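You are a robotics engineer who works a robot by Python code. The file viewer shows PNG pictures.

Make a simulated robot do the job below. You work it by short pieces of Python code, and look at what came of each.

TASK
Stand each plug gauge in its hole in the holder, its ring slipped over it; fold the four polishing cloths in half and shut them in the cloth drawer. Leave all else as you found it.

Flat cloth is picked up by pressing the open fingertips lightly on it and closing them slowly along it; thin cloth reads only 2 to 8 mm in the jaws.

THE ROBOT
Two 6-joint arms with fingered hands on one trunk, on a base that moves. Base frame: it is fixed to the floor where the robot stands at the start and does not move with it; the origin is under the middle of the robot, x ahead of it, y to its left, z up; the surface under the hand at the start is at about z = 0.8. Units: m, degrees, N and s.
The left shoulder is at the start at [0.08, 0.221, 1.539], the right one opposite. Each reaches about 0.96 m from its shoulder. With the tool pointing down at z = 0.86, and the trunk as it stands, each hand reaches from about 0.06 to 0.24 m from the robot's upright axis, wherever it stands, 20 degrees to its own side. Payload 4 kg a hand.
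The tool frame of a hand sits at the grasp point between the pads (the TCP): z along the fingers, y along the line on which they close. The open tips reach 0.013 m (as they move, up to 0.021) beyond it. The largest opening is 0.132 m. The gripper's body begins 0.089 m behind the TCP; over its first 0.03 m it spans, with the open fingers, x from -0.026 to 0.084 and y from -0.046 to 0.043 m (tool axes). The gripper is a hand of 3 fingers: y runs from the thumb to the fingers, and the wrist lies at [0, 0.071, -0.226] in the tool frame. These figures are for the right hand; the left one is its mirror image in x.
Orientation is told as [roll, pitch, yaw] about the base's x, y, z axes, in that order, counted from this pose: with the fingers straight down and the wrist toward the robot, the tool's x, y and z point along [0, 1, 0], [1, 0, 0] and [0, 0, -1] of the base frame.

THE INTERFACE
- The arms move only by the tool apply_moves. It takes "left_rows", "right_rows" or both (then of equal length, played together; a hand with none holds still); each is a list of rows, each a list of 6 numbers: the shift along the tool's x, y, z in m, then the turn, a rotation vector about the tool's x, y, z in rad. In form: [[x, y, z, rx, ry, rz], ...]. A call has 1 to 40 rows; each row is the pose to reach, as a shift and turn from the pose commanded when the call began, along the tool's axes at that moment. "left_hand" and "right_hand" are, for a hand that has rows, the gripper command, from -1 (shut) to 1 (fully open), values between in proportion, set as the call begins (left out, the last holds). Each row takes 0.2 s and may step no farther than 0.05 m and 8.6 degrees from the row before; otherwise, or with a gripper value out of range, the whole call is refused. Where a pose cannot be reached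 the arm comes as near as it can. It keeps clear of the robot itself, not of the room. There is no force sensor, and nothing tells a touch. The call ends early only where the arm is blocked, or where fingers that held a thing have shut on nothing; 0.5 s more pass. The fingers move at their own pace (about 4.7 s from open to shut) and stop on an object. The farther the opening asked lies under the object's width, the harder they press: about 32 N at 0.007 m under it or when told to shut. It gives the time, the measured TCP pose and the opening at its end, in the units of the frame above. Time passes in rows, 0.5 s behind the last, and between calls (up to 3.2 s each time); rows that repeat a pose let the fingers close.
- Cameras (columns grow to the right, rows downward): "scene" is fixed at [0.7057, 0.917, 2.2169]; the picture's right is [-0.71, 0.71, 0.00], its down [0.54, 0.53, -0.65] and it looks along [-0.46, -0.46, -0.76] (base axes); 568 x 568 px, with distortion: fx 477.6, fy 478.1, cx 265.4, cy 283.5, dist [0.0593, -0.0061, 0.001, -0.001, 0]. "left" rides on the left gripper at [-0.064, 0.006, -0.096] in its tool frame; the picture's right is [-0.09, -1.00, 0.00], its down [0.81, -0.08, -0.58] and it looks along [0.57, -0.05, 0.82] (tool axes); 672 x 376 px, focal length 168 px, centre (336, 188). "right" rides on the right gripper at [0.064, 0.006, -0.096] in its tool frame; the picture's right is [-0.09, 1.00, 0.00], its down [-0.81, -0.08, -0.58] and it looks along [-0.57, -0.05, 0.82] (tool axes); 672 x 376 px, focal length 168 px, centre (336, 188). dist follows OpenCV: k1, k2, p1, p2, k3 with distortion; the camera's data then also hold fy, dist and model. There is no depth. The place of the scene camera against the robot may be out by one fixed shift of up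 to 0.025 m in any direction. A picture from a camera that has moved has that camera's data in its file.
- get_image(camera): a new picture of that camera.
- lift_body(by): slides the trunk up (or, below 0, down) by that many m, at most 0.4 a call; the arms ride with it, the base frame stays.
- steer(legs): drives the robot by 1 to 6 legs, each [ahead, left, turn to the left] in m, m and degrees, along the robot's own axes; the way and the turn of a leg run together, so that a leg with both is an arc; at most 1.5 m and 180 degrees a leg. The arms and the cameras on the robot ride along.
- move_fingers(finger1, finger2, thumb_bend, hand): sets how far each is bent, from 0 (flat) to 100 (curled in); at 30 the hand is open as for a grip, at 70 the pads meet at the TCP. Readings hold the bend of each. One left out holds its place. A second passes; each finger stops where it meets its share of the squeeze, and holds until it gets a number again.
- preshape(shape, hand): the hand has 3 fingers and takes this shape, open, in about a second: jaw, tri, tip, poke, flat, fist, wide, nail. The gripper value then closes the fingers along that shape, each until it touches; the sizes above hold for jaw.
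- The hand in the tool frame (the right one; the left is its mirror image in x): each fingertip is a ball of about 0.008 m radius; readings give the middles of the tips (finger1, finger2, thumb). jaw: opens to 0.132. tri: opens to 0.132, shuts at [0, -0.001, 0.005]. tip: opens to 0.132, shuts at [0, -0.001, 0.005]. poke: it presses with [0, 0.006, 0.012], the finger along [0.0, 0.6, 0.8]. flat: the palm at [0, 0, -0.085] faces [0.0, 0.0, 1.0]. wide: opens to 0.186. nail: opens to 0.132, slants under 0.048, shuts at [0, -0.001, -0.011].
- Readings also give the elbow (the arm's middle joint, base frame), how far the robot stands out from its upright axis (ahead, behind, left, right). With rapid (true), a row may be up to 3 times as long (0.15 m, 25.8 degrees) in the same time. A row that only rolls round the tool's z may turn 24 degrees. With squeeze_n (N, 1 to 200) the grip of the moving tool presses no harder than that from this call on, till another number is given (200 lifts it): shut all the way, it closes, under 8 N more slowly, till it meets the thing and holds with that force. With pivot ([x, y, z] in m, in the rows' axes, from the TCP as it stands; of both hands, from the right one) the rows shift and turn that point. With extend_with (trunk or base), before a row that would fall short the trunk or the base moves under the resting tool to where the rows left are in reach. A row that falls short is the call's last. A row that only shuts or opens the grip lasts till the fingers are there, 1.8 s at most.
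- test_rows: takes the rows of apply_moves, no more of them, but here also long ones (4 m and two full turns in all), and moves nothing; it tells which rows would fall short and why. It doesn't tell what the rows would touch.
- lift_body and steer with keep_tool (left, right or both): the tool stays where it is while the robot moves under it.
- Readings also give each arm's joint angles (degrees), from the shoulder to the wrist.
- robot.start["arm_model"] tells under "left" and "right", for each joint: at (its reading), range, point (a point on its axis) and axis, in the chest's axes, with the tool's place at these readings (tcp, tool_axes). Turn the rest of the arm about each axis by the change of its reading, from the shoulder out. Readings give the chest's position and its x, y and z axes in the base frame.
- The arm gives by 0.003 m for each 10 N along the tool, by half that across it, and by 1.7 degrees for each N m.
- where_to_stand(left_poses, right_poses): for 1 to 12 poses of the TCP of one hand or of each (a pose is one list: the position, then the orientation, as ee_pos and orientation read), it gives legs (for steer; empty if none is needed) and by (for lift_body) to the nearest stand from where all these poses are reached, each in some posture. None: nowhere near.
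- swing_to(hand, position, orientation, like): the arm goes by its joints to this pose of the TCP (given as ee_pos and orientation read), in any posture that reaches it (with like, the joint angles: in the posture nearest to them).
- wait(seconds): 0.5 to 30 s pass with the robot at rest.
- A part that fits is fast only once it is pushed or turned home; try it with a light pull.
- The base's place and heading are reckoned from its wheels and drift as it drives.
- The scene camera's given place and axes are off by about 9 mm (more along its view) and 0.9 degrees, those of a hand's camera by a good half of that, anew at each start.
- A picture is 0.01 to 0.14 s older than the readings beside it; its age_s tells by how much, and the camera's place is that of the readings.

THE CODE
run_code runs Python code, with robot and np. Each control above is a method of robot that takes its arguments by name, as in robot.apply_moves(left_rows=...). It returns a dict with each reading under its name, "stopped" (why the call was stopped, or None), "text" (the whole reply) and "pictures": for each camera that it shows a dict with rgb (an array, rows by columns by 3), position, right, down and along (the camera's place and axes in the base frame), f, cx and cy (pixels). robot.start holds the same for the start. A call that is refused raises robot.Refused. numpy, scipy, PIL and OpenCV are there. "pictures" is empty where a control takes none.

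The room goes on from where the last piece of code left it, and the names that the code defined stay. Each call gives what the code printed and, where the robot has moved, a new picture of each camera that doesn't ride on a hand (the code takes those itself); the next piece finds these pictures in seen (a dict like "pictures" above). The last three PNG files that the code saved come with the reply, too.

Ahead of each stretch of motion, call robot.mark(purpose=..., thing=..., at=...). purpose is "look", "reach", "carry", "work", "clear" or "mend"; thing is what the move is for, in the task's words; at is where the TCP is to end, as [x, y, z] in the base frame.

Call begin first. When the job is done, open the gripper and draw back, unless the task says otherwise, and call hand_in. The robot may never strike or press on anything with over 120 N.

Request:
begin()

```text
The code runs in /workdir/runs/start0.
time_s: 0.0
left_ee_pos: [0.3404, 0.2381, 0.8122]
left_orientation: [0.0, 0.0, 0.0]
left_width: 0.1318
left_shape: jaw
left_bend: [30.0, 30.0, 30.0]
left_fingertips: [[-0.0116, 0.0747, 0.0048], [0.0116, 0.0744, 0.0055], [-0.0001, -0.0744, 0.0046]]
left_joint angles: [3.0, -4.6, 0.0, 80.0, -2.1, -115.2, -3.1]
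left_elbow: [0.088, 0.221, 1.162]
right_ee_pos: [0.5988, -0.1331, 0.9302]
right_orientation: [0.0, 0.1, 0.0]
right_width: 0.1318
right_shape: jaw
right_bend: [30.0, 30.0, 30.0]
right_fingertips: [[0.0111, 0.0743, 0.0054], [-0.0121, 0.0734, 0.0054], [0.0005, -0.0746, 0.0044]]
right_joint angles: [-8.5, 40.1, 0.0, 36.0, 6.0, -115.6, 9.1]
right_elbow: [0.348, -0.181, 1.276]
trunk travel left (down, up): [-0.791, 0.049]
robot x, y, heading: [0.0006, -0.002, 0.1]
stands out: [0.73, 0.29, 0.3, 0.3]
chest position: [0.0039, 0.0004, 1.5387]
chest axes: [[1.0, 0.0, -0.0025], [0.0, 1.0, -0.0003], [0.0025, 0.0003, 1.0]]
at 0 s; pictures: scene
```

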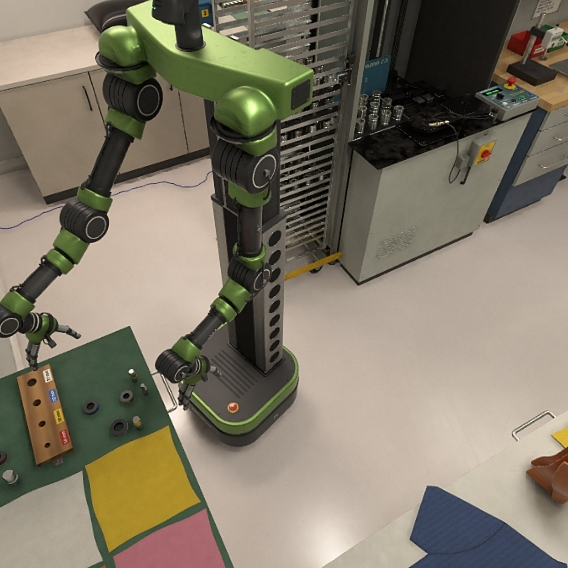

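```python
from PIL import Image
import json
print({k:v for k,v in robot.start.items() if k not in('pictures',)})
P={}
for c in ['scene','left','right']:
    r=robot.get_image(camera=c)
    p=r['pictures'][c]; P[c]=p
    print(c,{k:v for k,v in p.items() if k!='rgb'})
    im=Image.fromarray(p['rgb'])
    if c=='scene': im=im.crop((0,300,284,568)).resize((1136,1072),Image.LANCZOS)
    else: im=im.resize((1344,752),Image.LANCZOS)
    im.save(c+'.png')
```

```text
{'stopped': None, 'text': 'time_s: 0.0\nleft_ee_pos: [0.3404, 0.2381, 0.8122]\nleft_orientation: [0.0, 0.0, 0.0]\nleft_width: 0.1318\nleft_shape: jaw\nleft_bend: [30.0, 30.0, 30.0]\nleft_fingertips: [[-0.0116, 0.0747, 0.0048], [0.0116, 0.0744, 0.0055], [-0.0001, -0.0744, 0.0046]]\nleft_joint angles: [3.0, -4.6, 0.0, 80.0, -2.1, -115.2, -3.1]\nleft_elbow: [0.088, 0.221, 1.162]\nright_ee_pos: [0.5988, -0.1331, 0.9302]\nright_orientation: [0.0, 0.1, 0.0]\nright_width: 0.1318\nright_shape: jaw\nright_bend: [30.0, 30.0, 30.0]\nright_fingertips: [[0.0111, 0.0743, 0.0054], [-0.0121, 0.0734, 0.0054], [0.0005, -0.0746, 0.0044]]\nright_joint angles: [-8.5, 40.1, 0.0, 36.0, 6.0, -115.6, 9.1]\nright_elbow: [0.348, -0.181, 1.276]\ntrunk travel left (down, up): [-0.791, 0.049]\nrobot x, y, heading: [0.0006, -0.002, 0.1]\nstands out: [0.73, 0.29, 0.3, 0.3]\nchest position: [0.0039, 0.0004, 1.5387]\nchest axes: [[1.0, 0.0, -0.0025], [0.0, 1.0, -0.0003], [0.0025, 0.0003, 1.0]]', 'time_s': 0.0, 'left_ee_pos': [0.3404, 0.2381, 0.8122], 'left_orientation': [0.0, 0.0, 0.0], 'left_width': 0.1318, 'left_shape': 'jaw', 'left_bend': [30.0, 30.0, 30.0], 'left_fingertips': [[-0.0116, 0.0747, 0.0048], [0.0116, 0.0744, 0.0055], [-0.0001, -0.0744, 0.0046]], 'left_joint angles': [3.0, -4.6, 0.0, 80.0, -2.1, -115.2, -3.1], 'left_elbow': [0.088,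 0.221, 1.162], 'right_ee_pos': [0.5988, -0.1331, 0.9302], 'right_orientation': [0.0, 0.1, 0.0], 'right_width': 0.1318, 'right_shape': 'jaw', 'right_bend': [30.0, 30.0, 30.0], 'right_fingertips': [[0.0111, 0.0743, 0.0054], [-0.0121, 0.0734, 0.0054], [0.0005, -0.0746, 0.0044]], 'right_joint angles': [-8.5, 40.1, 0.0, 36.0, 6.0, -115.6, 9.1], 'right_elbow': [0.348, -0.181, 1.276], 'trunk travel left (down, up)': [-0.791, 0.049], 'robot x, y, heading': [0.0006, -0.002, 0.1], 'stands out': [0.73, 0.29, 0.3, 0.3], 'chest position': [0.0039, 0.0004, 1.5387], 'chest axes': [[1.0, 0.0, -0.0025], [0.0, 1.0, -0.0003], [0.0025, 0.0003, 1.0]], 'arm_model': {'left': {'at': [2.96, -4.6, 0.0, 79.97, -2.1, -115.22, -3.12], 'range': [[-107.0, 107.0], [-66.0, 124.0], [0.0, 0.0], [2.0, 147.0], [-164.0, 164.0], [-115.0, 115.0], [-172.0, 172.0]], 'point': [[0.0759, 0.2204, 0.104], [0.0761, 0.2204, 0.0004], [0.0674, 0.22, -0.1118], [0.0848, 0.2209, -0.3764], [0.1812, 0.2259, -0.4405], [0.4061, 0.2375, -0.4987], [0.3613, 0.2376, -0.5525]], 'axis': [[-0.0025, -0.0003, 1.0], [0.0517, -0.9987, -0.0001], [0.0, 0.0, 0.0], [0.0517, -0.9987, -0.0001], [-0.9669, -0.0501, 0.2501], [0.0425, -0.9985, -0.0356], [0.6395, -0.0003, 0.7688]], 'slides': [False, False, False, False, False, False, False], 'tcp': [0.3363, 0.2377, -0.7246], 'tool_axes': [[-0.0006, 1.0, 0.0008], [1.0, 0.0006, 0.0043], [0.0043, 0.0008, -1.0]]}, 'right': {'at': [-8.47, 40.09, 0.0, 36.02, 6.02, -115.62, 9.13], 'range': [[-107.0, 107.0], [-66.0, 124.0], [0.0, 0.0], [2.0, 147.0], [-164.0, 164.0], [-115.0, 115.0], [-172.0, 172.0]], 'point': [[0.0759, -0.2213, 0.1039], [0.0761, -0.2213, 0.0003], [0.148, -0.2106, -0.0856], [0.3444, -0.1813, -0.2615], [0.4406, -0.167, -0.3244], [0.664, -0.1337, -0.3796], [0.6192, -0.1337, -0.4334]], 'axis':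 [[0.0025, 0.0003, -1.0], [0.1474, -0.9891, 0.0001], [0.0, 0.0, 0.0], [0.1474, -0.9891, 0.0001], [0.9608, 0.1431, -0.2376], [0.1219, -0.9873, -0.1018], [-0.6401, 0.0002, -0.7683]], 'slides': [False, False, False, False, False, False, False], 'tcp': [0.5941, -0.1336, -0.6055], 'tool_axes': [[0.0, 1.0, 0.0002], [1.0, 0.0, 0.0035], [0.0035, 0.0002, -1.0]]}}}
scene {'position': array([0.7057, 0.917 , 2.2169]), 'right': array([-0.706 ,  0.7082,  0.    ]), 'down': array([ 0.5364,  0.5348, -0.6529]), 'along': array([-0.4623, -0.4609, -0.7575]), 'f': 477.6, 'cx': 265.4, 'cy': 283.5, 'fy': 478.1, 'dist': array([ 0.0593, -0.0061,  0.001 , -0.001 ,  0.    ]), 'model': 'radial', 'age_s': 0.048}
left {'position': array([0.3466, 0.1753, 0.9089]), 'right': array([-9.956e-01, -9.340e-02,  5.000e-04]), 'down': array([-0.0762,  0.8147,  0.5749]), 'along': array([-0.054 ,  0.5723, -0.8183]), 'f': 167.5, 'cx': 336.0, 'cy': 188.0, 'age_s': 0.04}
right {'position': array([ 0.6037, -0.0713,  1.0262]), 'right': array([ 0.9957, -0.0926, -0.001 ]), 'down': array([-0.0751, -0.814 ,  0.576 ]), 'along': array([-0.0541, -0.5735, -0.8174]), 'f': 167.5, 'cx': 336.0, 'cy': 188.0, 'age_s': 0.044}
at 0 s; pictures: scene.png, left.png, right.png
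```

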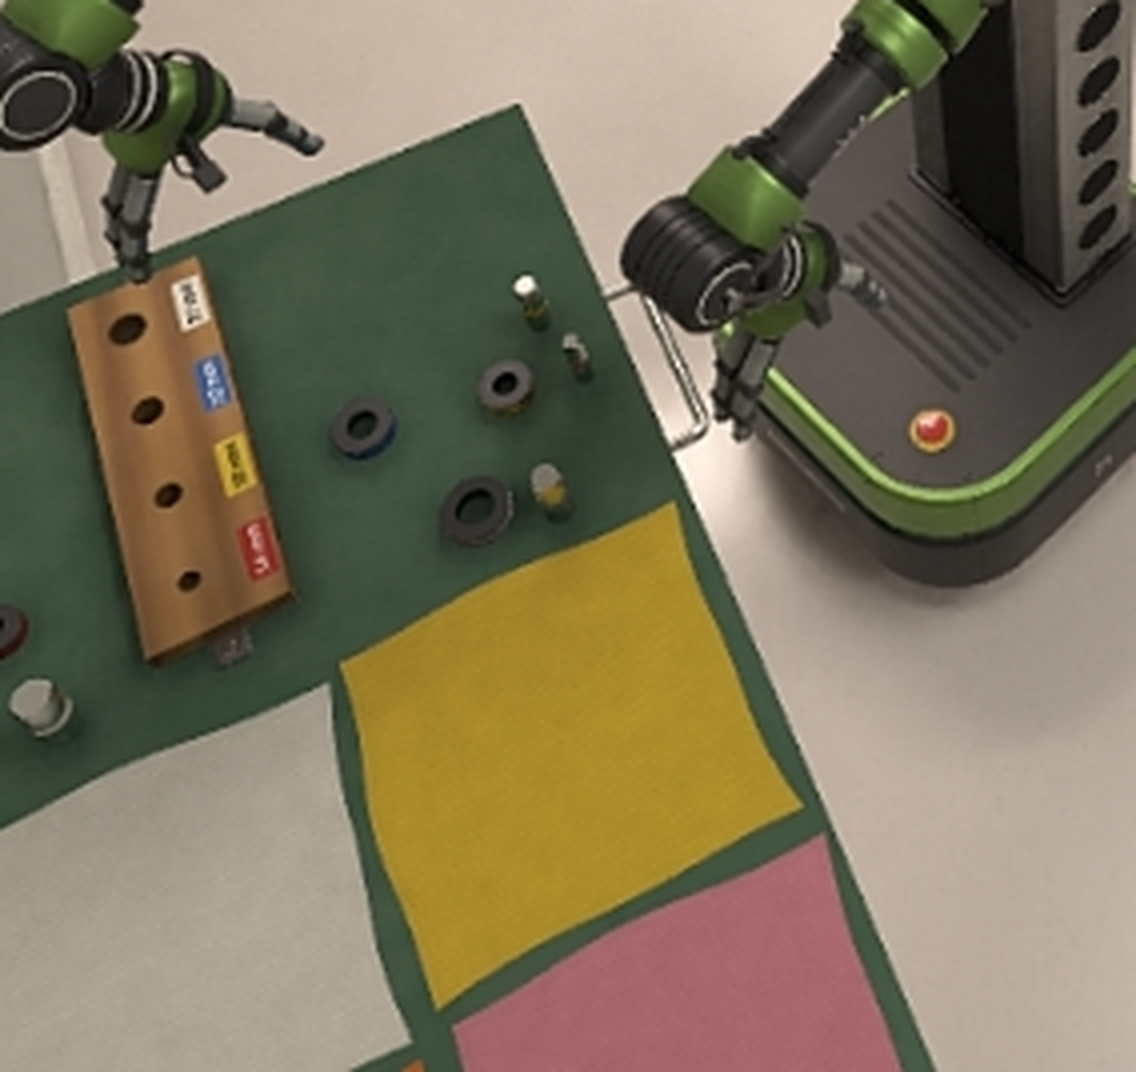

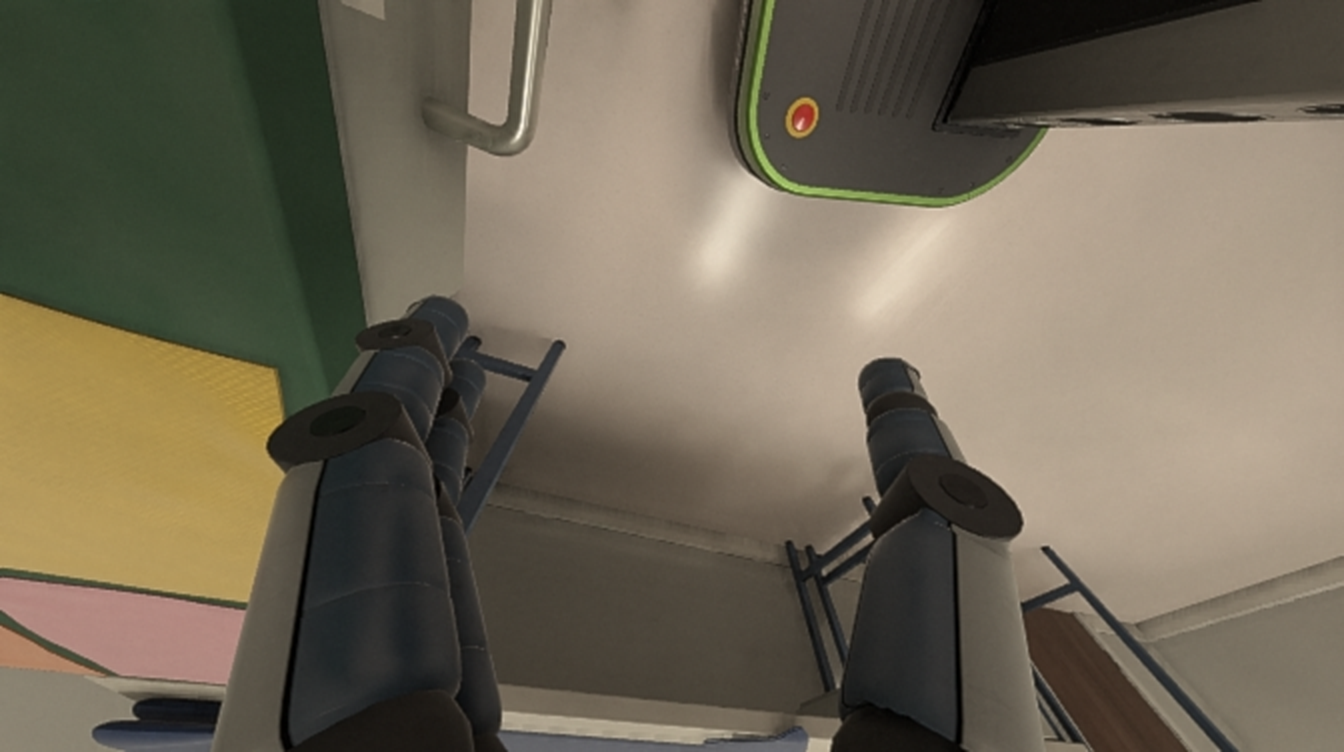

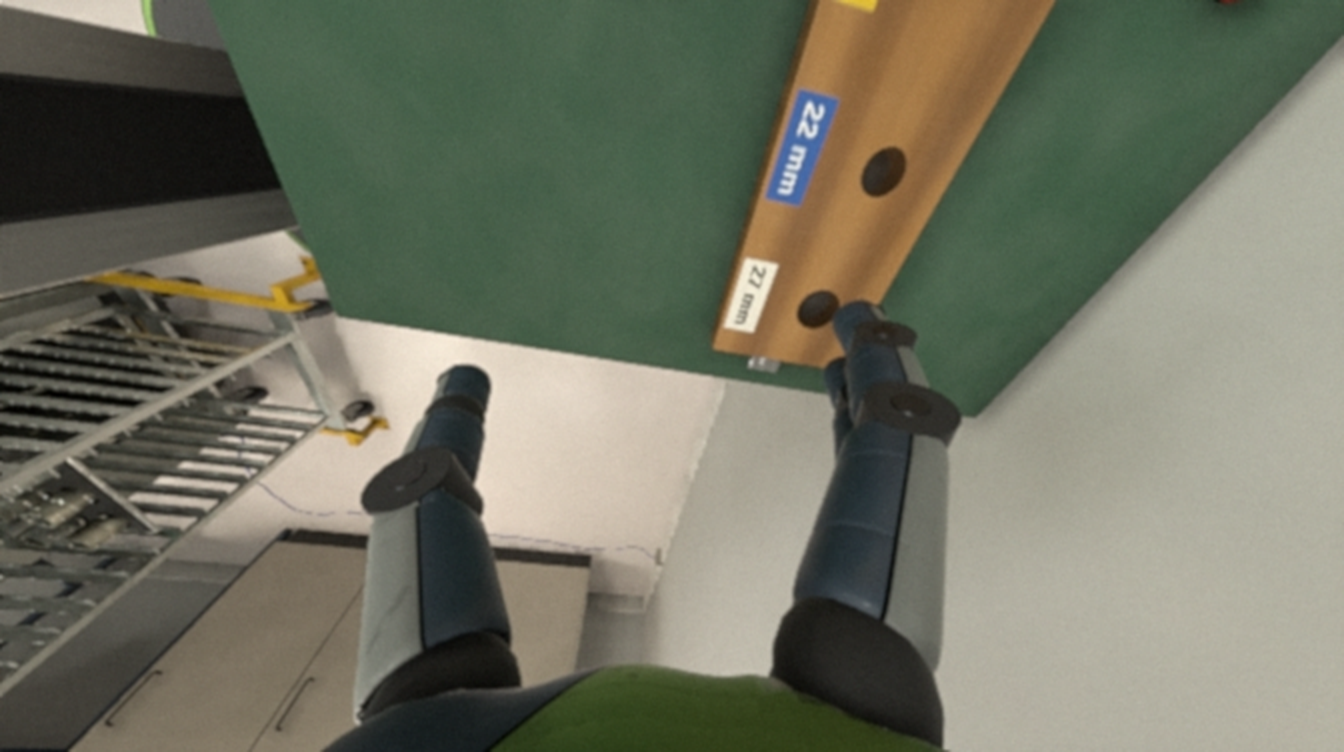

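```python
import cv2, numpy as np
from scipy.spatial.transform import Rotation as Rot
def camR(p): return np.array([p['right'],p['down'],p['along']],float)
def proj(p,X):
    X=np.atleast_2d(np.array(X,float)); c=(X-p['position'])@camR(p).T
    x=c[:,0]/c[:,2]; y=c[:,1]/c[:,2]
    if 'dist' in p and p['dist'] is not None:
        k1,k2,p1,p2,k3=p['dist']; r2=x*x+y*y; k=1+k1*r2+k2*r2**2+k3*r2**3
        x,y=x*k+2*p1*x*y+p2*(r2+2*x*x), y*k+p1*(r2+2*y*y)+2*p2*x*y
    u=p['f']*x+p['cx']; v=p.get('fy',p['f'])*y+p['cy']
    u[c[:,2]<=0]=-1e4
    return np.stack([u,v],1)
def ray(p,u,v):
    if 'dist' in p and p['dist'] is not None:
        K=np.array([[p['f'],0,p['cx']],[0,p.get('fy',p['f']),p['cy']],[0,0,1]])
        x,y=cv2.undistortPoints(np.array([[[u,v]]],float),K,np.array(p['dist'],float))[0,0]
    else: x,y=(u-p['cx'])/p['f'],(v-p['cy'])/p['f']
    d=np.array([x,y,1])@camR(p); return d/np.linalg.norm(d)
def onz(p,u,v,z):
    d=ray(p,u,v); return p['position']+d*(z-p['position'][2])/d[2]
def topdown(p,z,xr,yr,res=0.001,grid=0.05,name=None):
    # up = +x, left = +y
    xs=np.arange(xr[1],xr[0],-res); ys=np.arange(yr[1],yr[0],-res)
    Y,X=np.meshgrid(ys,xs); pts=np.stack([X.ravel(),Y.ravel(),np.full(X.size,z)],1)
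    uv=proj(p,pts).astype(np.float32)
    im=cv2.remap(p['rgb'],uv[:,0].reshape(X.shape),uv[:,1].reshape(X.shape),cv2.INTER_CUBIC)
    im=np.ascontiguousarray(im)
    if grid:
        ov=im.copy()
        for gx in np.arange(np.ceil(xr[0]/grid)*grid,xr[1],grid):
            r=int(round((xr[1]-gx)/res)); cv2.line(ov,(0,r),(im.shape[1],r),(255,255,255),1)
        for gy in np.arange(np.ceil(yr[0]/grid)*grid,yr[1],grid):
            c=int(round((yr[1]-gy)/res)); cv2.line(ov,(c,0),(c,im.shape[0]),(255,255,255),1)
        im=cv2.addWeighted(ov,0.25,im,0.75,0)
        for gx in np.arange(np.ceil(xr[0]/grid)*grid,xr[1],grid):
            r=int(round((xr[1]-gx)/res)); cv2.putText(im,'%.2f'%gx,(2,r-2),0,0.4,(0,255,255),1)
        for gy in np.arange(np.ceil(yr[0]/grid)*grid,yr[1],grid):
            c=int(round((yr[1]-gy)/res)); cv2.putText(im,'%.2f'%gy,(c+2,12),0,0.4,(0,255,255),1)
    if name: Image.fromarray(im).save(name)
    return im
topdown(P['scene'],0.8,(0.25,1.15),(-0.4,0.9),name='a.png')
topdown(P['right'],0.8,(0.3,1.1),(-0.4,0.2),name='b.png')
Image.fromarray(P['scene']['rgb']).resize((1136,1136),Image.LANCZOS).save('c.png')
```

```text
at 0 s; pictures: a.png, b.png, c.png
```

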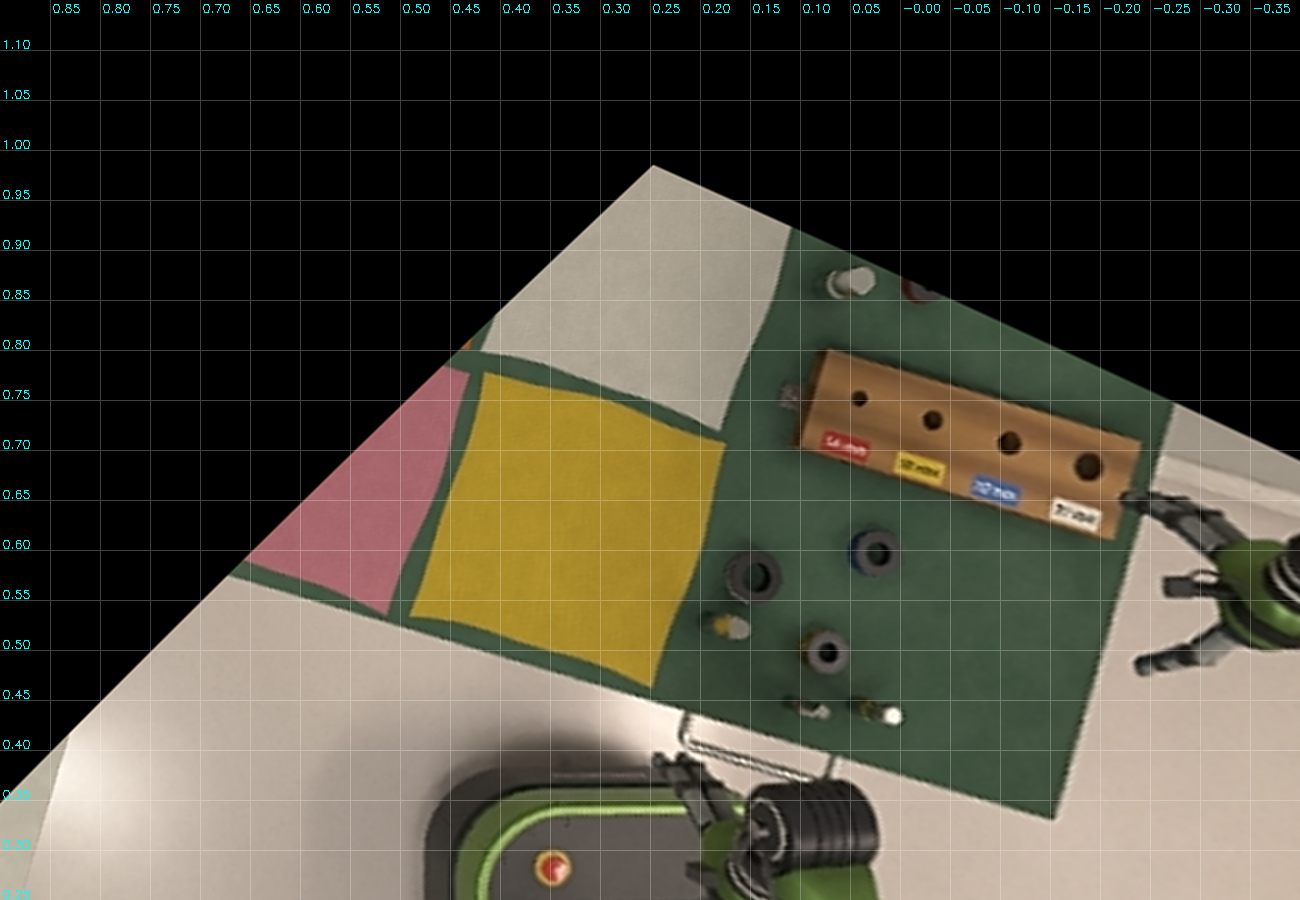

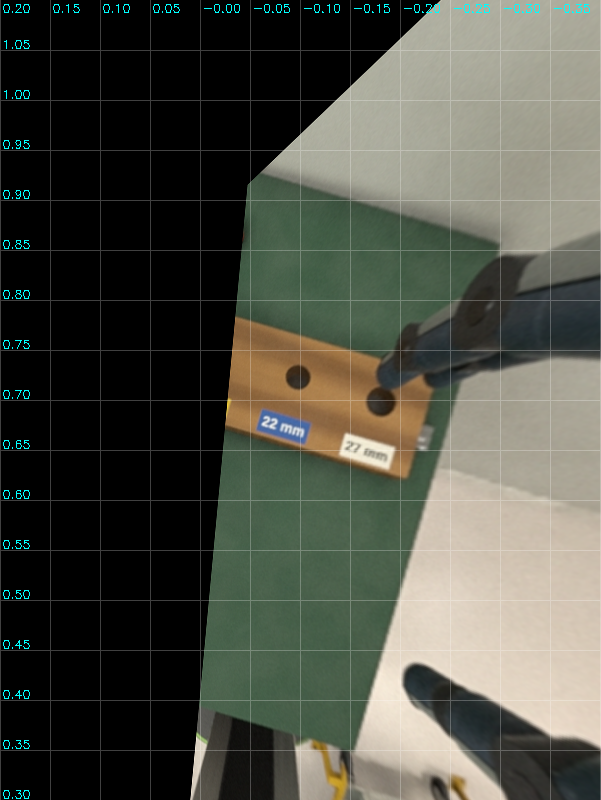

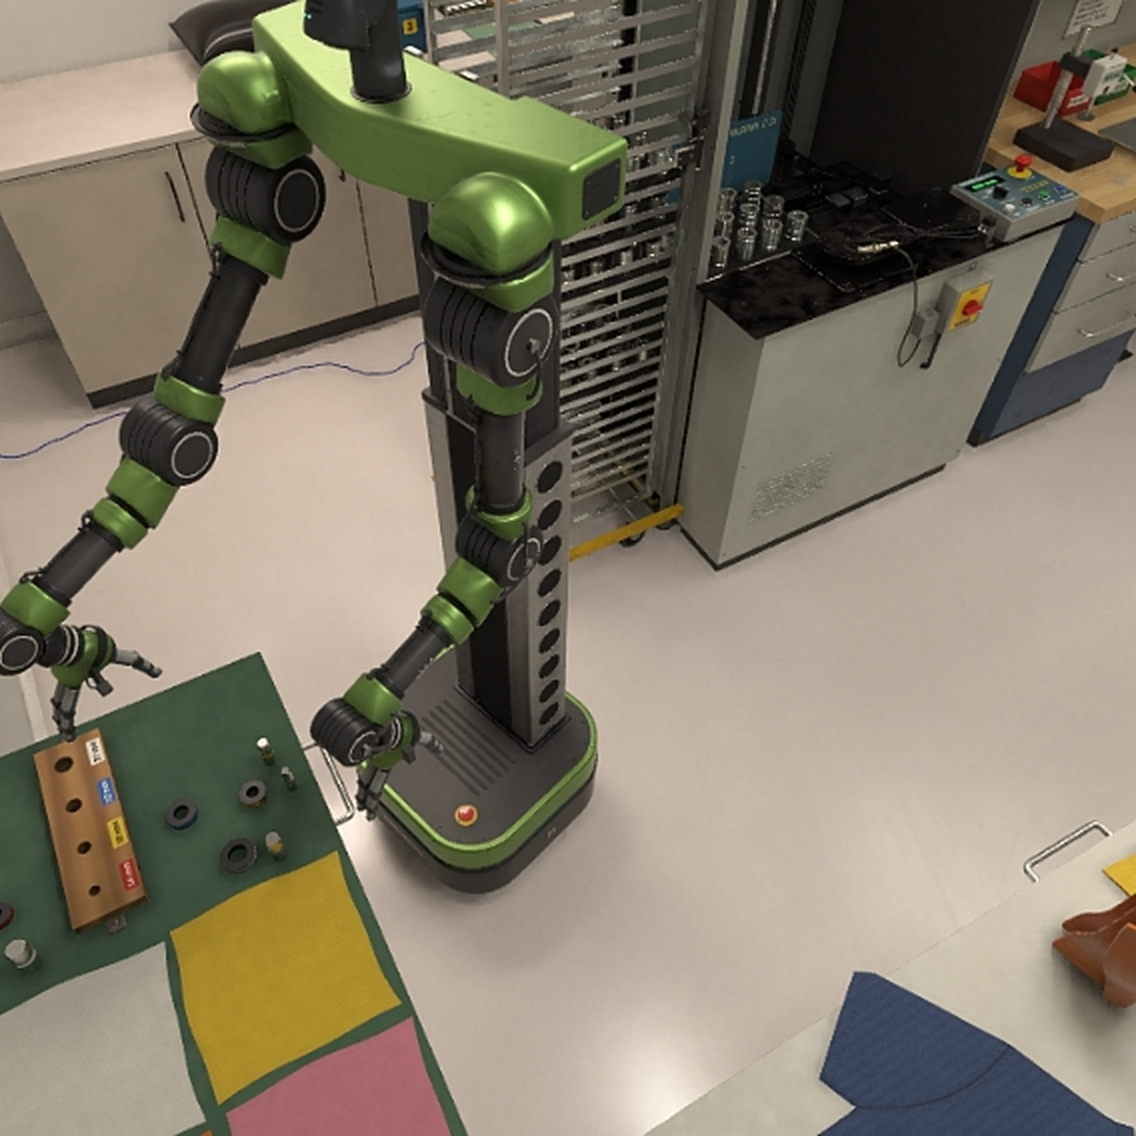

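```python
AM=robot.start['arm_model']
R0=np.array([[0,1,0],[1,0,0],[0,0,-1]],float).T
def ori2R(o): return Rot.from_euler('xyz',o,degrees=True).as_matrix()@R0
def R2ori(R): return Rot.from_matrix(R@R0.T).as_euler('xyz',degrees=True)
def fk(h,q):
    m=AM[h]; R=np.eye(3); t=np.zeros(3); pts=[]
    for i in range(7):
        a=np.array(m['axis'][i]); p=np.array(m['point'][i])
        pts.append(R@p+t)
        if np.linalg.norm(a)<0.5: continue
        Ri=Rot.from_rotvec(a/np.linalg.norm(a)*np.radians(q[i]-m['at'][i])).as_matrix()
        t=R@(p-Ri@p)+t; R=R@Ri
    return R@np.array(m['tcp'])+t, R@np.array(m['tool_axes']).T, pts
from scipy.optimize import least_squares
IDX=[0,1,3,4,5,6]
def ik(h,pos,R,q0,chest=(0.0039,0.0004,1.5387),head=0):
    Rh=Rot.from_euler('z',head,degrees=True).as_matrix()
    pos=Rh.T@(np.array(pos)-np.array(chest)); R=Rh.T@R
    rg=np.array(AM[h]['range'])[IDX]
    def f(x):
        q=np.zeros(7); q[IDX]=x; p,Rr,_=fk(h,q)
        return np.r_[(p-pos)*5,Rot.from_matrix(Rr@R.T).as_rotvec()]
    x0=np.clip(np.array(q0,float)[IDX],rg[:,0]+.01,rg[:,1]-.01)
    s=least_squares(f,x0,bounds=(rg[:,0],rg[:,1]),x_scale=50)
    q=np.zeros(7); q[IDX]=s.x
    return q,np.linalg.norm(s.fun)
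def ikall(h,pos,R,**k):
    out=[]
    for q5 in (-120,-40,40,120):
        for q6 in (-70,70):
            for q7 in (-110,0,110):
                q,e=ik(h,pos,R,[0,20,0,60,q5,q6,q7],**k)
                if e<2e-3 and not any(np.abs(q-o).max()<3 for o in out): out.append(q)
    return out
np.set_printoptions(precision=4,suppress=True,linewidth=160)
for pos in ([0.5,0.05,0.85],[0.7,-0.1,0.88],[0.86,0.06,0.85]):
    for yaw in (0,45,90,135,180,-135,-90,-45):
        print(pos,yaw,[np.round(q).astype(int).tolist() for q in ikall('right',pos,ori2R([0,0,yaw]),chest=(0.004,0,1.44))])
im=Image.fromarray(P['scene']['rgb'])
im.crop((70,360,170,450)).resize((1200,1080),Image.BICUBIC).save('a.png')
im.crop((0,430,60,500)).resize((720,840),Image.BICUBIC).save('b.png')
```

```text
[0.5, 0.05, 0.85] 0 []
[0.5, 0.05, 0.85] 45 []
[0.5, 0.05, 0.85] 90 [[-39, 26, 0, 62, -33, -113, -57], [-39, 26, 0, 62, 147, 113, 123]]
[0.5, 0.05, 0.85] 135 [[-41, 17, 0, 76, -40, -90, -95], [-41, 17, 0, 76, 140, 90, 85]]
[0.5, 0.05, 0.85] 180 [[-38, 9, 0, 87, -26, -65, -138], [-38, 9, 0, 87, 154, 65, 42]]
[0.5, 0.05, 0.85] -135 [[-31, 7, 0, 89, 11, -58, 163]]
[0.5, 0.05, 0.85] -90 [[-26, 13, 0, 82, -144, 78, -67], [-26, 13, 0, 82, 36, -78, 113]]
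[0.5, 0.05, 0.85] -45 [[-25, 22, 0, 69, 38, -103, 75], [-25, 22, 0, 69, -142, 103, -105]]
[0.7, -0.1, 0.88] 0 []
[0.7, -0.1, 0.88] 45 []
[0.7, -0.1, 0.88] 90 []
[0.7, -0.1, 0.88] 135 [[-17, 37, 0, 50, -37, -70, -110], [-17, 37, 0, 50, 143, 70, 70]]
[0.7, -0.1, 0.88] 180 [[-12, 30, 0, 62, -10, -53, -164]]
[0.7, -0.1, 0.88] -135 [[-7, 32, 0, 58, -153, 60, -45], [-7, 32, 0, 58, 27, -60, 135]]
[0.7, -0.1, 0.88] -90 [[-5, 45, 0, 35, -139, 80, -93], [-5, 45, 0, 35, 41, -80, 87]]
[0.7, -0.1, 0.88] -45 []
[0.86, 0.06, 0.85] 0 []
[0.86, 0.06, 0.85] 45 []
[0.86, 0.06, 0.85] 90 []
[0.86, 0.06, 0.85] 135 []
[0.86, 0.06, 0.85] 180 []
[0.86, 0.06, 0.85] -135 []
[0.86, 0.06, 0.85] -90 []
[0.86, 0.06, 0.85] -45 []
at 0 s; pictures: a.png, b.png
```

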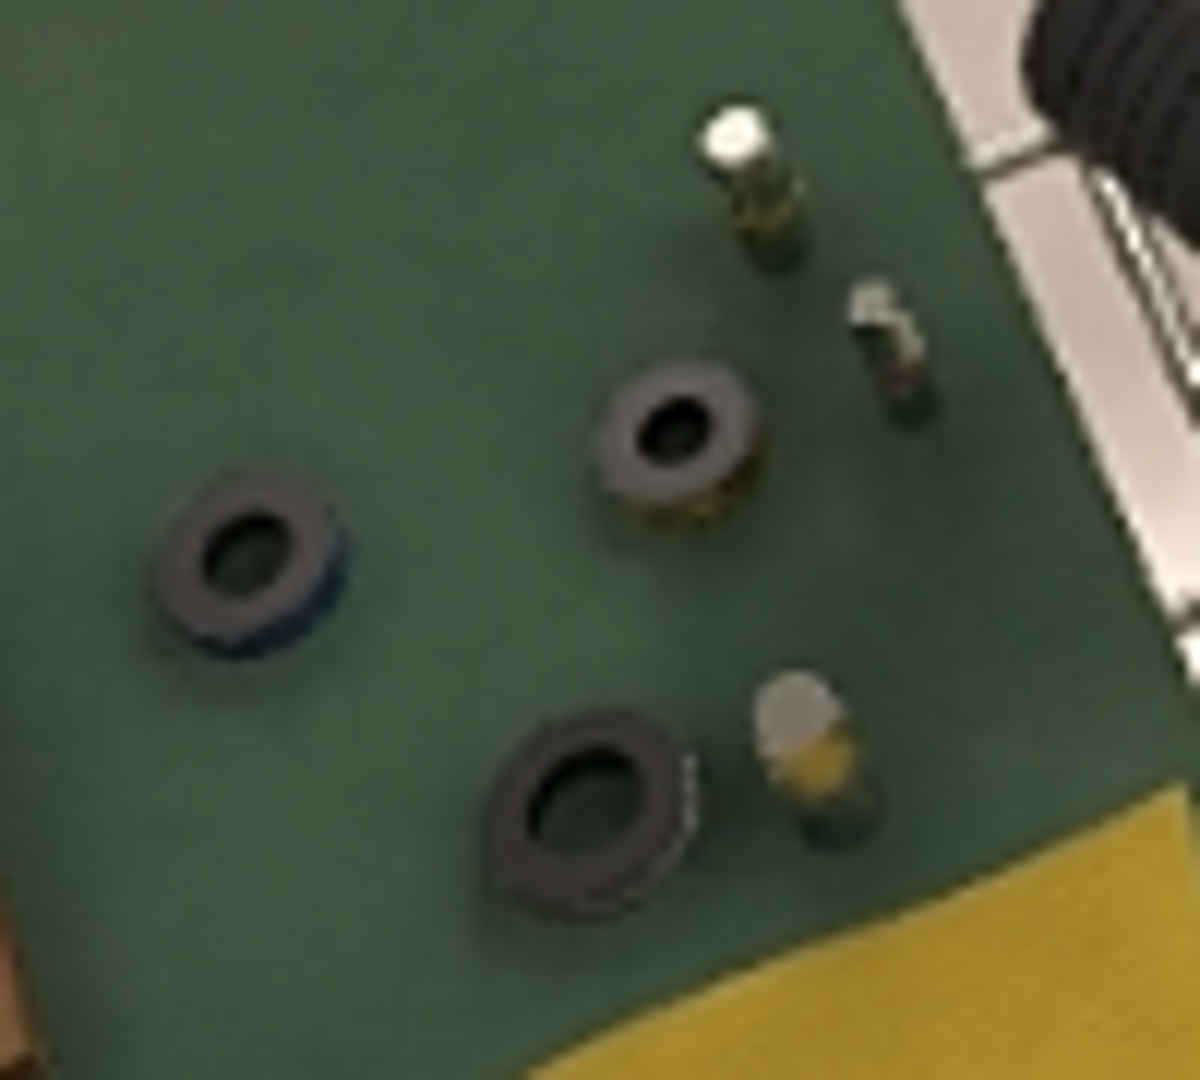

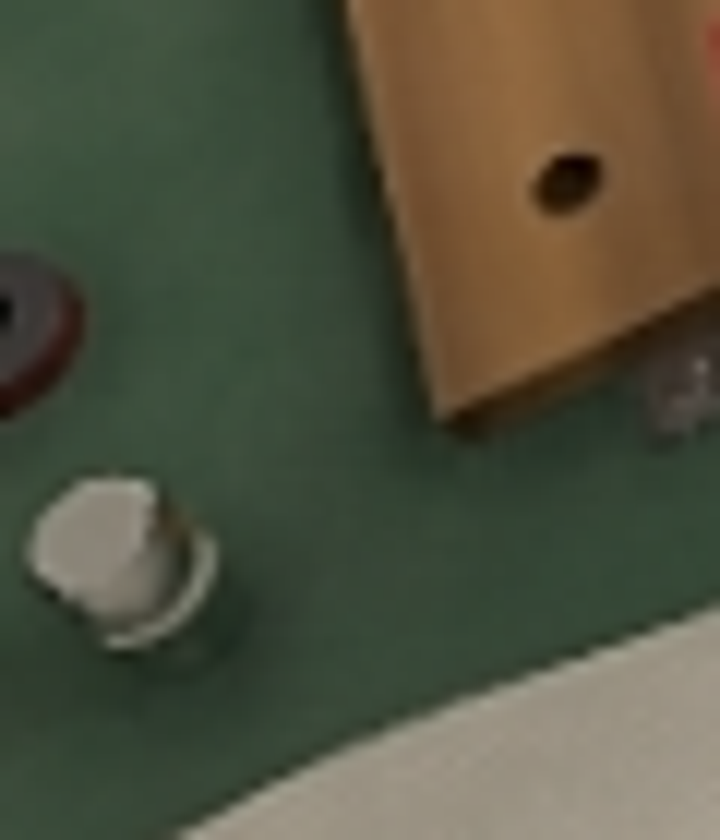

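```python
from scipy.spatial.transform import Slerp
import pickle,os
LAST=dict(robot.start)
def meas(h): return np.array(LAST[h+'_ee_pos'],float), ori2R(LAST[h+'_orientation'])
CMD={h:meas(h) for h in('left','right')}
def resync(hs=('left','right')):
    for h in hs: CMD[h]=meas(h)
def upd(r):
    global LAST
    LAST.update({k:v for k,v in r.items() if k!='pictures'})
def rows_of(h,poses):
    p0,Ra=CMD[h]
    return [np.r_[Ra.T@(np.array(p)-p0),Rot.from_matrix(Ra.T@R).as_rotvec()].tolist() for p,R in poses]
def status(hs=('left','right')):
    for h in hs:
        p,R=meas(h)
        print(h,'pos',p,'ori',LAST[h+'_orientation'],'w',LAST[h+'_width'],'err(mm)',np.round((p-CMD[h][0])*1000,1),'q',LAST[h+'_joint angles'])
    print('t',LAST['time_s'],'stopped',LAST['stopped'],'base',LAST['robot x, y, heading'],'chest',LAST['chest position'])
def play(left=None,right=None,lh=None,rh=None,quiet=False,**kw):
    if left is not None and right is not None:
        n=max(len(left),len(right)); left=list(left)+[left[-1]]*(n-len(left)); right=list(right)+[right[-1]]*(n-len(right))
    a={}
    if left is not None: a['left_rows']=rows_of('left',left)
    if right is not None: a['right_rows']=rows_of('right',right)
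    if lh is not None: a['left_hand']=float(lh)
    if rh is not None: a['right_hand']=float(rh)
    r=robot.apply_moves(**a,**kw); upd(r)
    hs=[]
    for h,P_ in(('left',left),('right',right)):
        if P_ is not None: CMD[h]=(np.array(P_[-1][0],float),P_[-1][1]); hs.append(h)
    if not quiet or r['stopped']: status(hs)
    if r['stopped']: print(r['text']); resync(hs)
    return r
def test(left=None,right=None):
    a={}
    if left is not None and right is not None:
        n=max(len(left),len(right)); left=list(left)+[left[-1]]*(n-len(left)); right=list(right)+[right[-1]]*(n-len(right))
    if left is not None: a['left_rows']=rows_of('left',left)
    if right is not None: a['right_rows']=rows_of('right',right)
    print(robot.test_rows(**a)['text'])
def jpath(h,q0,q1,n):
    ch=np.array(LAST['chest position']); Rc=np.array(LAST['chest axes']).T
    out=[]
    for s in np.linspace(0,1,n+1)[1:]:
        p,R,_=fk(h,np.array(q0)*(1-s)+np.array(q1)*s); out.append((ch+Rc@p,Rc@R))
    return out
def steps(h,poses):
    pr=CMD[h]; o=[]
    for p,R in poses:
        o.append((np.linalg.norm(p-pr[0]),np.degrees(Rot.from_matrix(pr[1].T@R).magnitude()))); pr=(p,R)
    return np.array(o).max(0)
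SHOTS=[]
def snap(c,name=None,scale=2):
    r=robot.get_image(camera=c); p=dict(r['pictures'][c]); p['cam']=c
    if c!='scene':
        p['tp'],p['tR']=meas(c); p['tips']=np.array(LAST[c+'_fingertips']); p['w']=LAST[c+'_width']
    p['base']=LAST['robot x, y, heading']; p['id']=len(SHOTS); SHOTS.append(p)
    if name: Image.fromarray(p['rgb']).resize((p['rgb'].shape[1]*scale,p['rgb'].shape[0]*scale),Image.LANCZOS).save(name)
    print('shot',p['id'],c)
    return p
for c in('scene','left','right'): snap(c)
def tri(obs):
    A=np.zeros((3,3)); b=np.zeros(3)
    for p,u,v in obs:
        d=ray(p,u,v); M=np.eye(3)-np.outer(d,d); A+=M; b+=M@p['position']
    X=np.linalg.solve(A,b); return X,[np.round(proj(p,X)[0]-[u,v],1).tolist() for p,u,v in obs]
print('handle corner',tri([(P['left'],256,70),(P['scene'],175.2,407.5)]))
print('yellow corner',tri([(P['left'],139,184),(P['scene'],168.8,425.5)]))
print('table corner',tri([(P['right'],168,158),(P['scene'],129.5,325.6)]))
print('hole 22',tri([(P['right'],441.5,85.5),(P['scene'],36.6,402.2)]))
print('legs',onz(P['left'],280,172,0),onz(P['left'],237,170,0))
# feasibility in table frame, base at u=-0.26,v=0.42
for cz in (1.3,1.36):
  for nm,(u,v,z),yaw in [('near',(0.04,0.26,0.85),135),('near',(0.04,0.26,0.95),135),('hole27',(0.34,0.07,0.88),145),('hole14',(0.34,0.31,0.88),150),('redring',(0.465,0.28,0.81),115),('white',(0.447,0.357,0.85),120)]:
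    q,e=ik('right',[u+0.26,v-0.42,z],ori2R([0,0,yaw]),[0,20,0,70,-35,-80,-100],chest=(0.004,0,cz)); print(cz,nm,np.round(q),round(e,3),'elbow',fk('right',q)[2][3]+[0,0,cz])
qR,e=ik('right',[0.40,-0.2,1.0],ori2R([0,0,135]),[0,20,0,70,-35,-80,-100]); print(qR,e)
qL,e=ik('left',[0.36,0.25,1.0],ori2R([0,0,-135]),[0,20,0,70,35,-80,100]); print(qL,e)
pr=jpath('right',LAST['right_joint angles'],qR,18); pl=jpath('left',LAST['left_joint angles'],qL,18)
for a,b in zip(pl,pr): print(a[0],np.round(R2ori(a[1])),b[0],np.round(R2ori(b[1])))
print(steps('left',pl),steps('right',pr)); test(pl,pr)
```

```text
shot 0 scene
shot 1 left
shot 2 right
handle corner (array([0.405 , 0.1861, 0.7453]), [[7.6, 8.3], [-2.1, -0.3]])
yellow corner (array([0.4685, 0.254 , 0.814 ]), [[11.2, 4.5], [-1.9, -0.3]])
table corner (array([ 0.3271, -0.1617,  0.7834]), [[-0.5, 1.3], [0.1, 0.6]])
hole 22 (array([ 0.7081, -0.0929,  0.8251]), [[-1.6, -1.4], [-0.8, -0.0]])
legs [0.6444 0.7224 0.    ] [0.9068 0.7327 0.    ]
1.3 near [ -33.  -23.    0.  143.  -41. -105. -118.] 0.0 elbow [-0.0184 -0.2839  0.9407]
1.3 near [ -34.  -12.    0.  147.  -48. -115. -133.] 0.212 elbow [ 0.0418 -0.2448  0.9256]
1.3 hole27 [  11.   19.    0.  102.  -15.  -84. -160.] 0.0 elbow [ 0.2326 -0.2509  0.9586]
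1.3 hole14 [ -18.   21.    0.  100.  -28.  -91. -141.] 0.0 elbow [ 0.2366 -0.1701  0.9631]
1.3 redring [ -13.   44.    0.   48.  -39.  -85. -101.] 0.0 elbow [ 0.3571 -0.1549  1.0579]
1.3 white [ -20.   44.    0.   56.  -39.  -91. -103.] 0.0 elbow [ 0.3457 -0.1213  1.0565]
1.36 near [ -33.  -27.    0.  134.  -39.  -96. -110.] 0.0 elbow [-0.0358 -0.2953  1.008 ]
1.36 near [ -33.  -19.    0.  147.  -43. -112. -124.] 0.014 elbow [ 0.0048 -0.2689  0.9932]
1.36 hole27 [  11.   16.    0.   96.  -16.  -76. -157.] 0.0 elbow [ 0.2135 -0.2472  1.0102]
1.36 hole14 [ -18.   17.    0.   94.  -29.  -83. -136.] 0.0 elbow [ 0.2189 -0.1757  1.0144]
1.36 redring [-13.  48.   0.  32. -41. -74. -92.] 0.0 elbow [ 0.3709 -0.1516  1.1359]
1.36 white [-20.  44.   0.  45. -40. -83. -97.] 0.0 elbow [ 0.3478 -0.1205  1.1191]
[ -14.7311  -15.0467    0.      121.0899  -33.8909  -84.4054 -123.5418] 2.7900260145365974e-14
[ 32.8528 -35.8361   0.     129.3783  22.2284 -48.7606 172.    ] 0.5260521617096214
[0.3463 0.2561 0.8144] [ 5. -5. 10.] [ 0.5989 -0.127   0.9232] [ 3. -4.  6.]
[0.351  0.2741 0.818 ] [  8. -10.  19.] [ 0.5992 -0.1212  0.9168] [ 5. -8. 13.]
[0.3525 0.2913 0.8238] [ 10. -16.  29.] [ 0.5972 -0.1158  0.9122] [  6. -11.  20.]
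[0.3509 0.3073 0.831 ] [ 10. -21.  40.] [ 0.593  -0.1112  0.9093] [  6. -15.  27.]
[0.3464 0.3213 0.8391] [  9. -25.  52.] [ 0.5866 -0.1074  0.908 ] [  6. -18.  35.]
[0.3395 0.3329 0.8477] [  7. -28.  65.] [ 0.5782 -0.1048  0.9079] [  5. -20.  42.]
[0.3308 0.3417 0.8563] [  4. -30.  78.] [ 0.5678 -0.1034  0.909 ] [  4. -22.  51.]
[0.3212 0.3474 0.8648] [ -0. -31.  92.] [ 0.5556 -0.1034  0.9111] [  2. -23.  59.]
[0.3115 0.3498 0.873 ] [ -4. -30. 106.] [ 0.5421 -0.1051  0.9143] [ -0. -24.  68.]
[0.3026 0.3491 0.881 ] [ -7. -28. 119.] [ 0.5273 -0.1085  0.9184] [ -2. -23.  76.]
[0.2954 0.3456 0.8891] [ -9. -24. 132.] [ 0.5116 -0.1137  0.9236] [ -4. -22.  85.]
[0.2906 0.3396 0.8977] [ -9. -20. 144.] [ 0.4954 -0.1208  0.9298] [ -6. -20.  93.]
[0.2887 0.3319 0.9072] [ -9. -15. 155.] [ 0.4788 -0.1298  0.9372] [ -6. -18. 101.]
[0.29   0.3231 0.9183] [ -6. -10. 166.] [ 0.4621 -0.1406  0.946 ] [ -7. -14. 108.]
[0.2946 0.314  0.9314] [ -3.  -5. 177.] [ 0.4456 -0.1532  0.9564] [ -6. -11. 115.]
[0.3023 0.3053 0.9473] [   3.   -0. -173.] [ 0.4294 -0.1674  0.9685] [ -5.  -7. 122.]
[0.3125 0.2978 0.9665] [   9.    4. -163.] [ 0.4137 -0.1831  0.9827] [ -3.  -4. 129.]
[0.3247 0.2921 0.9893] [  17.    7. -152.] [ 0.3987 -0.2002  0.9991] [  0.  -0. 135.]
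[ 0.0265 12.6076] [0.028  8.0786]
left hand would fall short: row 11, 12, 13, 14, 15, 16, 17, 18 (row 11: the arm would meet the robot's body; short by 0.003 m and 3.0 degrees; no clear posture reaches the last pose from here; it does with the base 0.1 m ahead and 0.0 to the left; it does with the tool turned by [13.0, 7.0, 2.0] degrees about the base axes; with extend_with the robot looks for a place from which the rows are in reach)
left fingertips at the last pose, as now bent (base frame): [[0.255, 0.267, 0.973], [0.265, 0.246, 0.98], [0.391, 0.325, 0.995]]
right fingertips at the last pose, as now bent (base frame): [[0.336, -0.157, 0.995], [0.353, -0.14, 0.995], [0.45, -0.254, 0.996]]
at 0 s; pictures: scene
```

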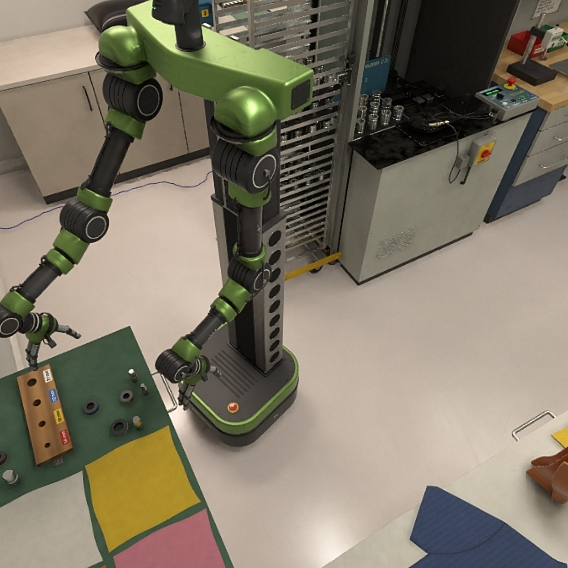

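```python
qR,e=ik('right',[0.42,-0.2,1.0],ori2R([0,0,135]),[0,20,0,70,-35,-80,-100]); print(qR,e)
qL,e=ik('left',[0.42,0.24,1.0],ori2R([0,0,-120]),[0,20,0,70,-35,-80,-100]); print(qL,e)
pr=jpath('right',LAST['right_joint angles'],qR,18); pl=jpath('left',LAST['left_joint angles'],qL,18)
pr=[(np.r_[p[:2],0.9302+(1.0-0.9302)*((i+1)/18)**1.3],R) for i,(p,R) in enumerate(pr)]
for a,b in zip(pl,pr): print(a[0],np.round(R2ori(a[1])),b[0],np.round(R2ori(b[1])))
print(steps('left',pl),steps('right',pr)); test(pl,pr)
```

```text
[ -13.7521  -12.0019    0.      118.4928  -33.5144  -84.2564 -124.5771] 4.014543954724152e-15
[  -7.9125  -10.6314    0.      117.22    -36.5178  -89.3747 -117.439 ] 2.4898067714348925e-15
[0.3518 0.2338 0.8197] [-2. -3. -6.] [ 0.6    -0.1272  0.9318] [ 3. -4.  6.]
[0.3638 0.2293 0.8271] [ -3.  -6. -12.] [ 0.6014 -0.1215  0.9342] [ 5. -8. 13.]
[0.3745 0.2248 0.8353] [ -4.  -9. -19.] [ 0.6006 -0.1163  0.937 ] [  6. -11.  20.]
[0.3839 0.2205 0.8441] [ -4. -11. -25.] [ 0.5975 -0.1117  0.9401] [  6. -15.  27.]
[0.3919 0.2164 0.8534] [ -4. -14. -32.] [ 0.5923 -0.1081  0.9434] [  6. -18.  34.]
[0.3986 0.2128 0.8631] [ -3. -15. -39.] [ 0.5851 -0.1055  0.9469] [  5. -20.  42.]
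[0.4042 0.2097 0.8731] [ -2. -17. -46.] [ 0.5759 -0.1041  0.9506] [  4. -22.  51.]
[0.4085 0.2074 0.8833] [ -1. -18. -53.] [ 0.5651 -0.1042  0.9545] [  2. -23.  59.]
[0.4119 0.2059 0.8937] [  0. -18. -61.] [ 0.5527 -0.1059  0.9585] [ -0. -24.  68.]
[0.4144 0.2053 0.9042] [  2. -17. -68.] [ 0.5392 -0.1093  0.9627] [ -2. -23.  76.]
[0.4161 0.2058 0.9149] [  3. -17. -75.] [ 0.5247 -0.1145  0.967 ] [ -4. -22.  85.]
[0.4172 0.2073 0.9257] [  4. -15. -82.] [ 0.5096 -0.1215  0.9714] [ -6. -20.  93.]
[0.4179 0.21   0.9368] [  4. -13. -89.] [ 0.4941 -0.1304  0.9759] [ -7. -18. 101.]
[0.4183 0.2138 0.9482] [  4. -11. -96.] [ 0.4785 -0.1411  0.9805] [ -7. -15. 108.]
[0.4184 0.2188 0.96  ] [   4.   -9. -102.] [ 0.463  -0.1536  0.9853] [ -6. -11. 115.]
[0.4185 0.2248 0.9722] [   3.   -6. -108.] [ 0.4478 -0.1677  0.9901] [ -5.  -8. 122.]
[0.4185 0.2319 0.9852] [   2.   -3. -114.] [ 0.433  -0.1833  0.995 ] [ -3.  -4. 129.]
[0.4187 0.2398 0.9989] [  -0.   -0. -120.] [ 0.4187 -0.2002  1.    ] [  0.  -0. 135.]
[0.0159 7.076 ] [0.0227 8.1024]
right hand would fall short: row 1, 2, 3 (row 1: joint 5 at its end (1 is at the shoulder); short by 0.004 m and 5.0 degrees; another posture of the arm reaches the last pose; with extend_with the robot looks for a place from which the rows are in reach)
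left fingertips at the last pose, as now bent (base frame): [[0.37, 0.181, 0.995], [0.391, 0.169, 0.995], [0.455, 0.305, 0.995]]
right fingertips at the last pose, as now bent (base frame): [[0.356, -0.157, 0.996], [0.373, -0.14, 0.996], [0.47, -0.254, 0.997]]
at 0 s; pictures: scene
```

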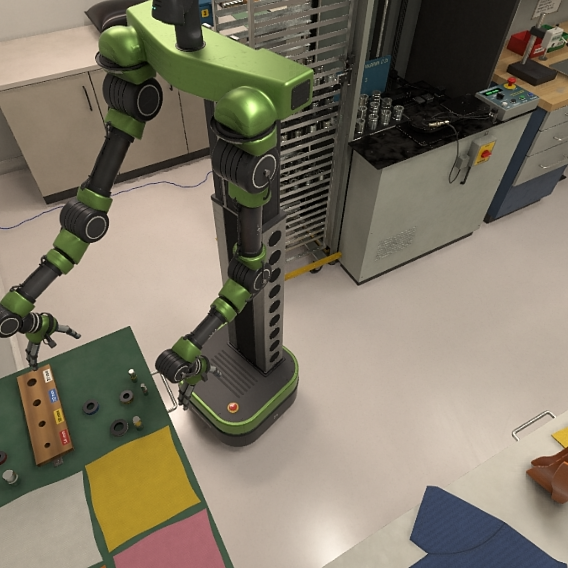

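```python
def jpath2(h,q0,q1,n,pw):
    ch=np.array(LAST['chest position']); Rc=np.array(LAST['chest axes']).T; out=[]
    for s in np.linspace(0,1,n+1)[1:]:
        w=1-(1-s)**np.array(pw); p,R,_=fk(h,np.array(q0)*(1-w)+np.array(q1)*w); out.append((ch+Rc@p,Rc@R))
    return out
pr=jpath2('right',LAST['right_joint angles'],qR,20,[1,1,1,1.25,1,1.3,1]); pl=jpath2('left',LAST['left_joint angles'],qL,20,[1,2.5,1,1,1,1,1.1])
for a,b in zip(pl,pr): print(a[0],np.round(R2ori(a[1])),b[0],np.round(R2ori(b[1])))
print(steps('left',pl),steps('right',pr))
t=robot.test_rows(left_rows=rows_of('left',pl),right_rows=rows_of('right',pr))['text']; print(t)
if 'short' not in t.replace('none would fall short','') and steps('right',pr)[1]<8.5 and steps('left',pl)[1]<8.5:
    robot.mark(purpose='reach',thing='plug gauges',at=pr[-1][0].tolist())
    play(pl[:11],pr[:11]); snap('left','a.png'); snap('right','b.png')
```

```text
[0.3452 0.2331 0.8171] [-2. -2. -6.] [ 0.6074 -0.1266  0.9291] [ 3. -5.  6.]
[0.3513 0.2282 0.8218] [ -4.  -5. -12.] [ 0.6157 -0.1203  0.9287] [  4. -10.  12.]
[0.357  0.2235 0.8274] [ -5.  -7. -18.] [ 0.6215 -0.1144  0.9301] [  5. -14.  18.]
[0.3622 0.2191 0.8338] [ -6.  -9. -24.] [ 0.6246 -0.1091  0.9331] [  5. -18.  25.]
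[0.3669 0.215  0.8408] [ -6. -11. -30.] [ 0.625  -0.1046  0.9371] [  4. -22.  32.]
[0.3712 0.2115 0.8483] [ -6. -13. -37.] [ 0.6228 -0.1009  0.942 ] [  2. -25.  39.]
[0.375  0.2085 0.8564] [ -6. -15. -43.] [ 0.6181 -0.0983  0.9473] [ -0. -27.  47.]
[0.3784 0.2062 0.8649] [ -5. -16. -50.] [ 0.6112 -0.0969  0.9529] [ -3. -29.  55.]
[0.3815 0.2047 0.8738] [ -4. -17. -56.] [ 0.6021 -0.0968  0.9586] [ -6. -29.  64.]
[0.3844 0.204  0.883 ] [ -3. -17. -63.] [ 0.5912 -0.0981  0.9641] [ -9. -29.  72.]
[0.3872 0.2041 0.8926] [ -2. -17. -70.] [ 0.5786 -0.101   0.9694] [-12. -27.  80.]
[0.3899 0.2052 0.9025] [ -1. -16. -76.] [ 0.5646 -0.1055  0.9744] [-14. -25.  88.]
[0.3926 0.207  0.9128] [ -0. -15. -83.] [ 0.5495 -0.1116  0.9791] [-15. -22.  95.]
[0.3955 0.2098 0.9235] [  1. -14. -89.] [ 0.5334 -0.1194  0.9835] [-16. -19. 102.]
[0.3985 0.2133 0.9346] [  1. -12. -95.] [ 0.5165 -0.1289  0.9876] [-16. -15. 108.]
[0.4018 0.2177 0.9463] [   1.  -10. -101.] [ 0.4989 -0.1401  0.9915] [-14. -12. 114.]
[0.4054 0.2226 0.9585] [   1.   -8. -106.] [ 0.4805 -0.1528  0.995 ] [-12.  -8. 119.]
[0.4093 0.2281 0.9713] [   1.   -5. -111.] [ 0.4614 -0.1671  0.998 ] [ -9.  -5. 125.]
[0.4136 0.234  0.9847] [   0.   -3. -116.] [ 0.4413 -0.1828  1.0001] [ -5.  -2. 130.]
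[0.4187 0.2398 0.9989] [  -0.   -0. -120.] [ 0.4187 -0.2002  0.999 ] [  0.  -0. 135.]
[0.0161 6.689 ] [0.0285 8.1269]
every row is in reach
left fingertips at the last pose, as now bent (base frame): [[0.37, 0.181, 0.995], [0.391, 0.169, 0.995], [0.455, 0.305, 0.995]]
right fingertips at the last pose, as now bent (base frame): [[0.356, -0.157, 0.995], [0.373, -0.14, 0.995], [0.47, -0.254, 0.996]]
left pos [0.3863 0.2039 0.8928] ori [-2.0, -16.6, -69.7] w 0.1318 err(mm) [-0.9 -0.2  0.2] q [-3.3, -10.2, 0.0, 101.1, -21.2, -101.2, -69.7]
right pos [ 0.5769 -0.1013  0.9707] ori [-11.7, -27.2, 80.3] w 0.1318 err(mm) [-1.7 -0.3  1.3] q [-11.4, 11.0, 0.0, 89.1, -15.8, -96.0, -64.6]
t 3.8 stopped None base [0.0006, -0.002, 0.1] chest [0.0029, 0.0003, 1.5387]
shot 3 left
shot 4 right
at 4 s; pictures: scene, a.png, b.png
```

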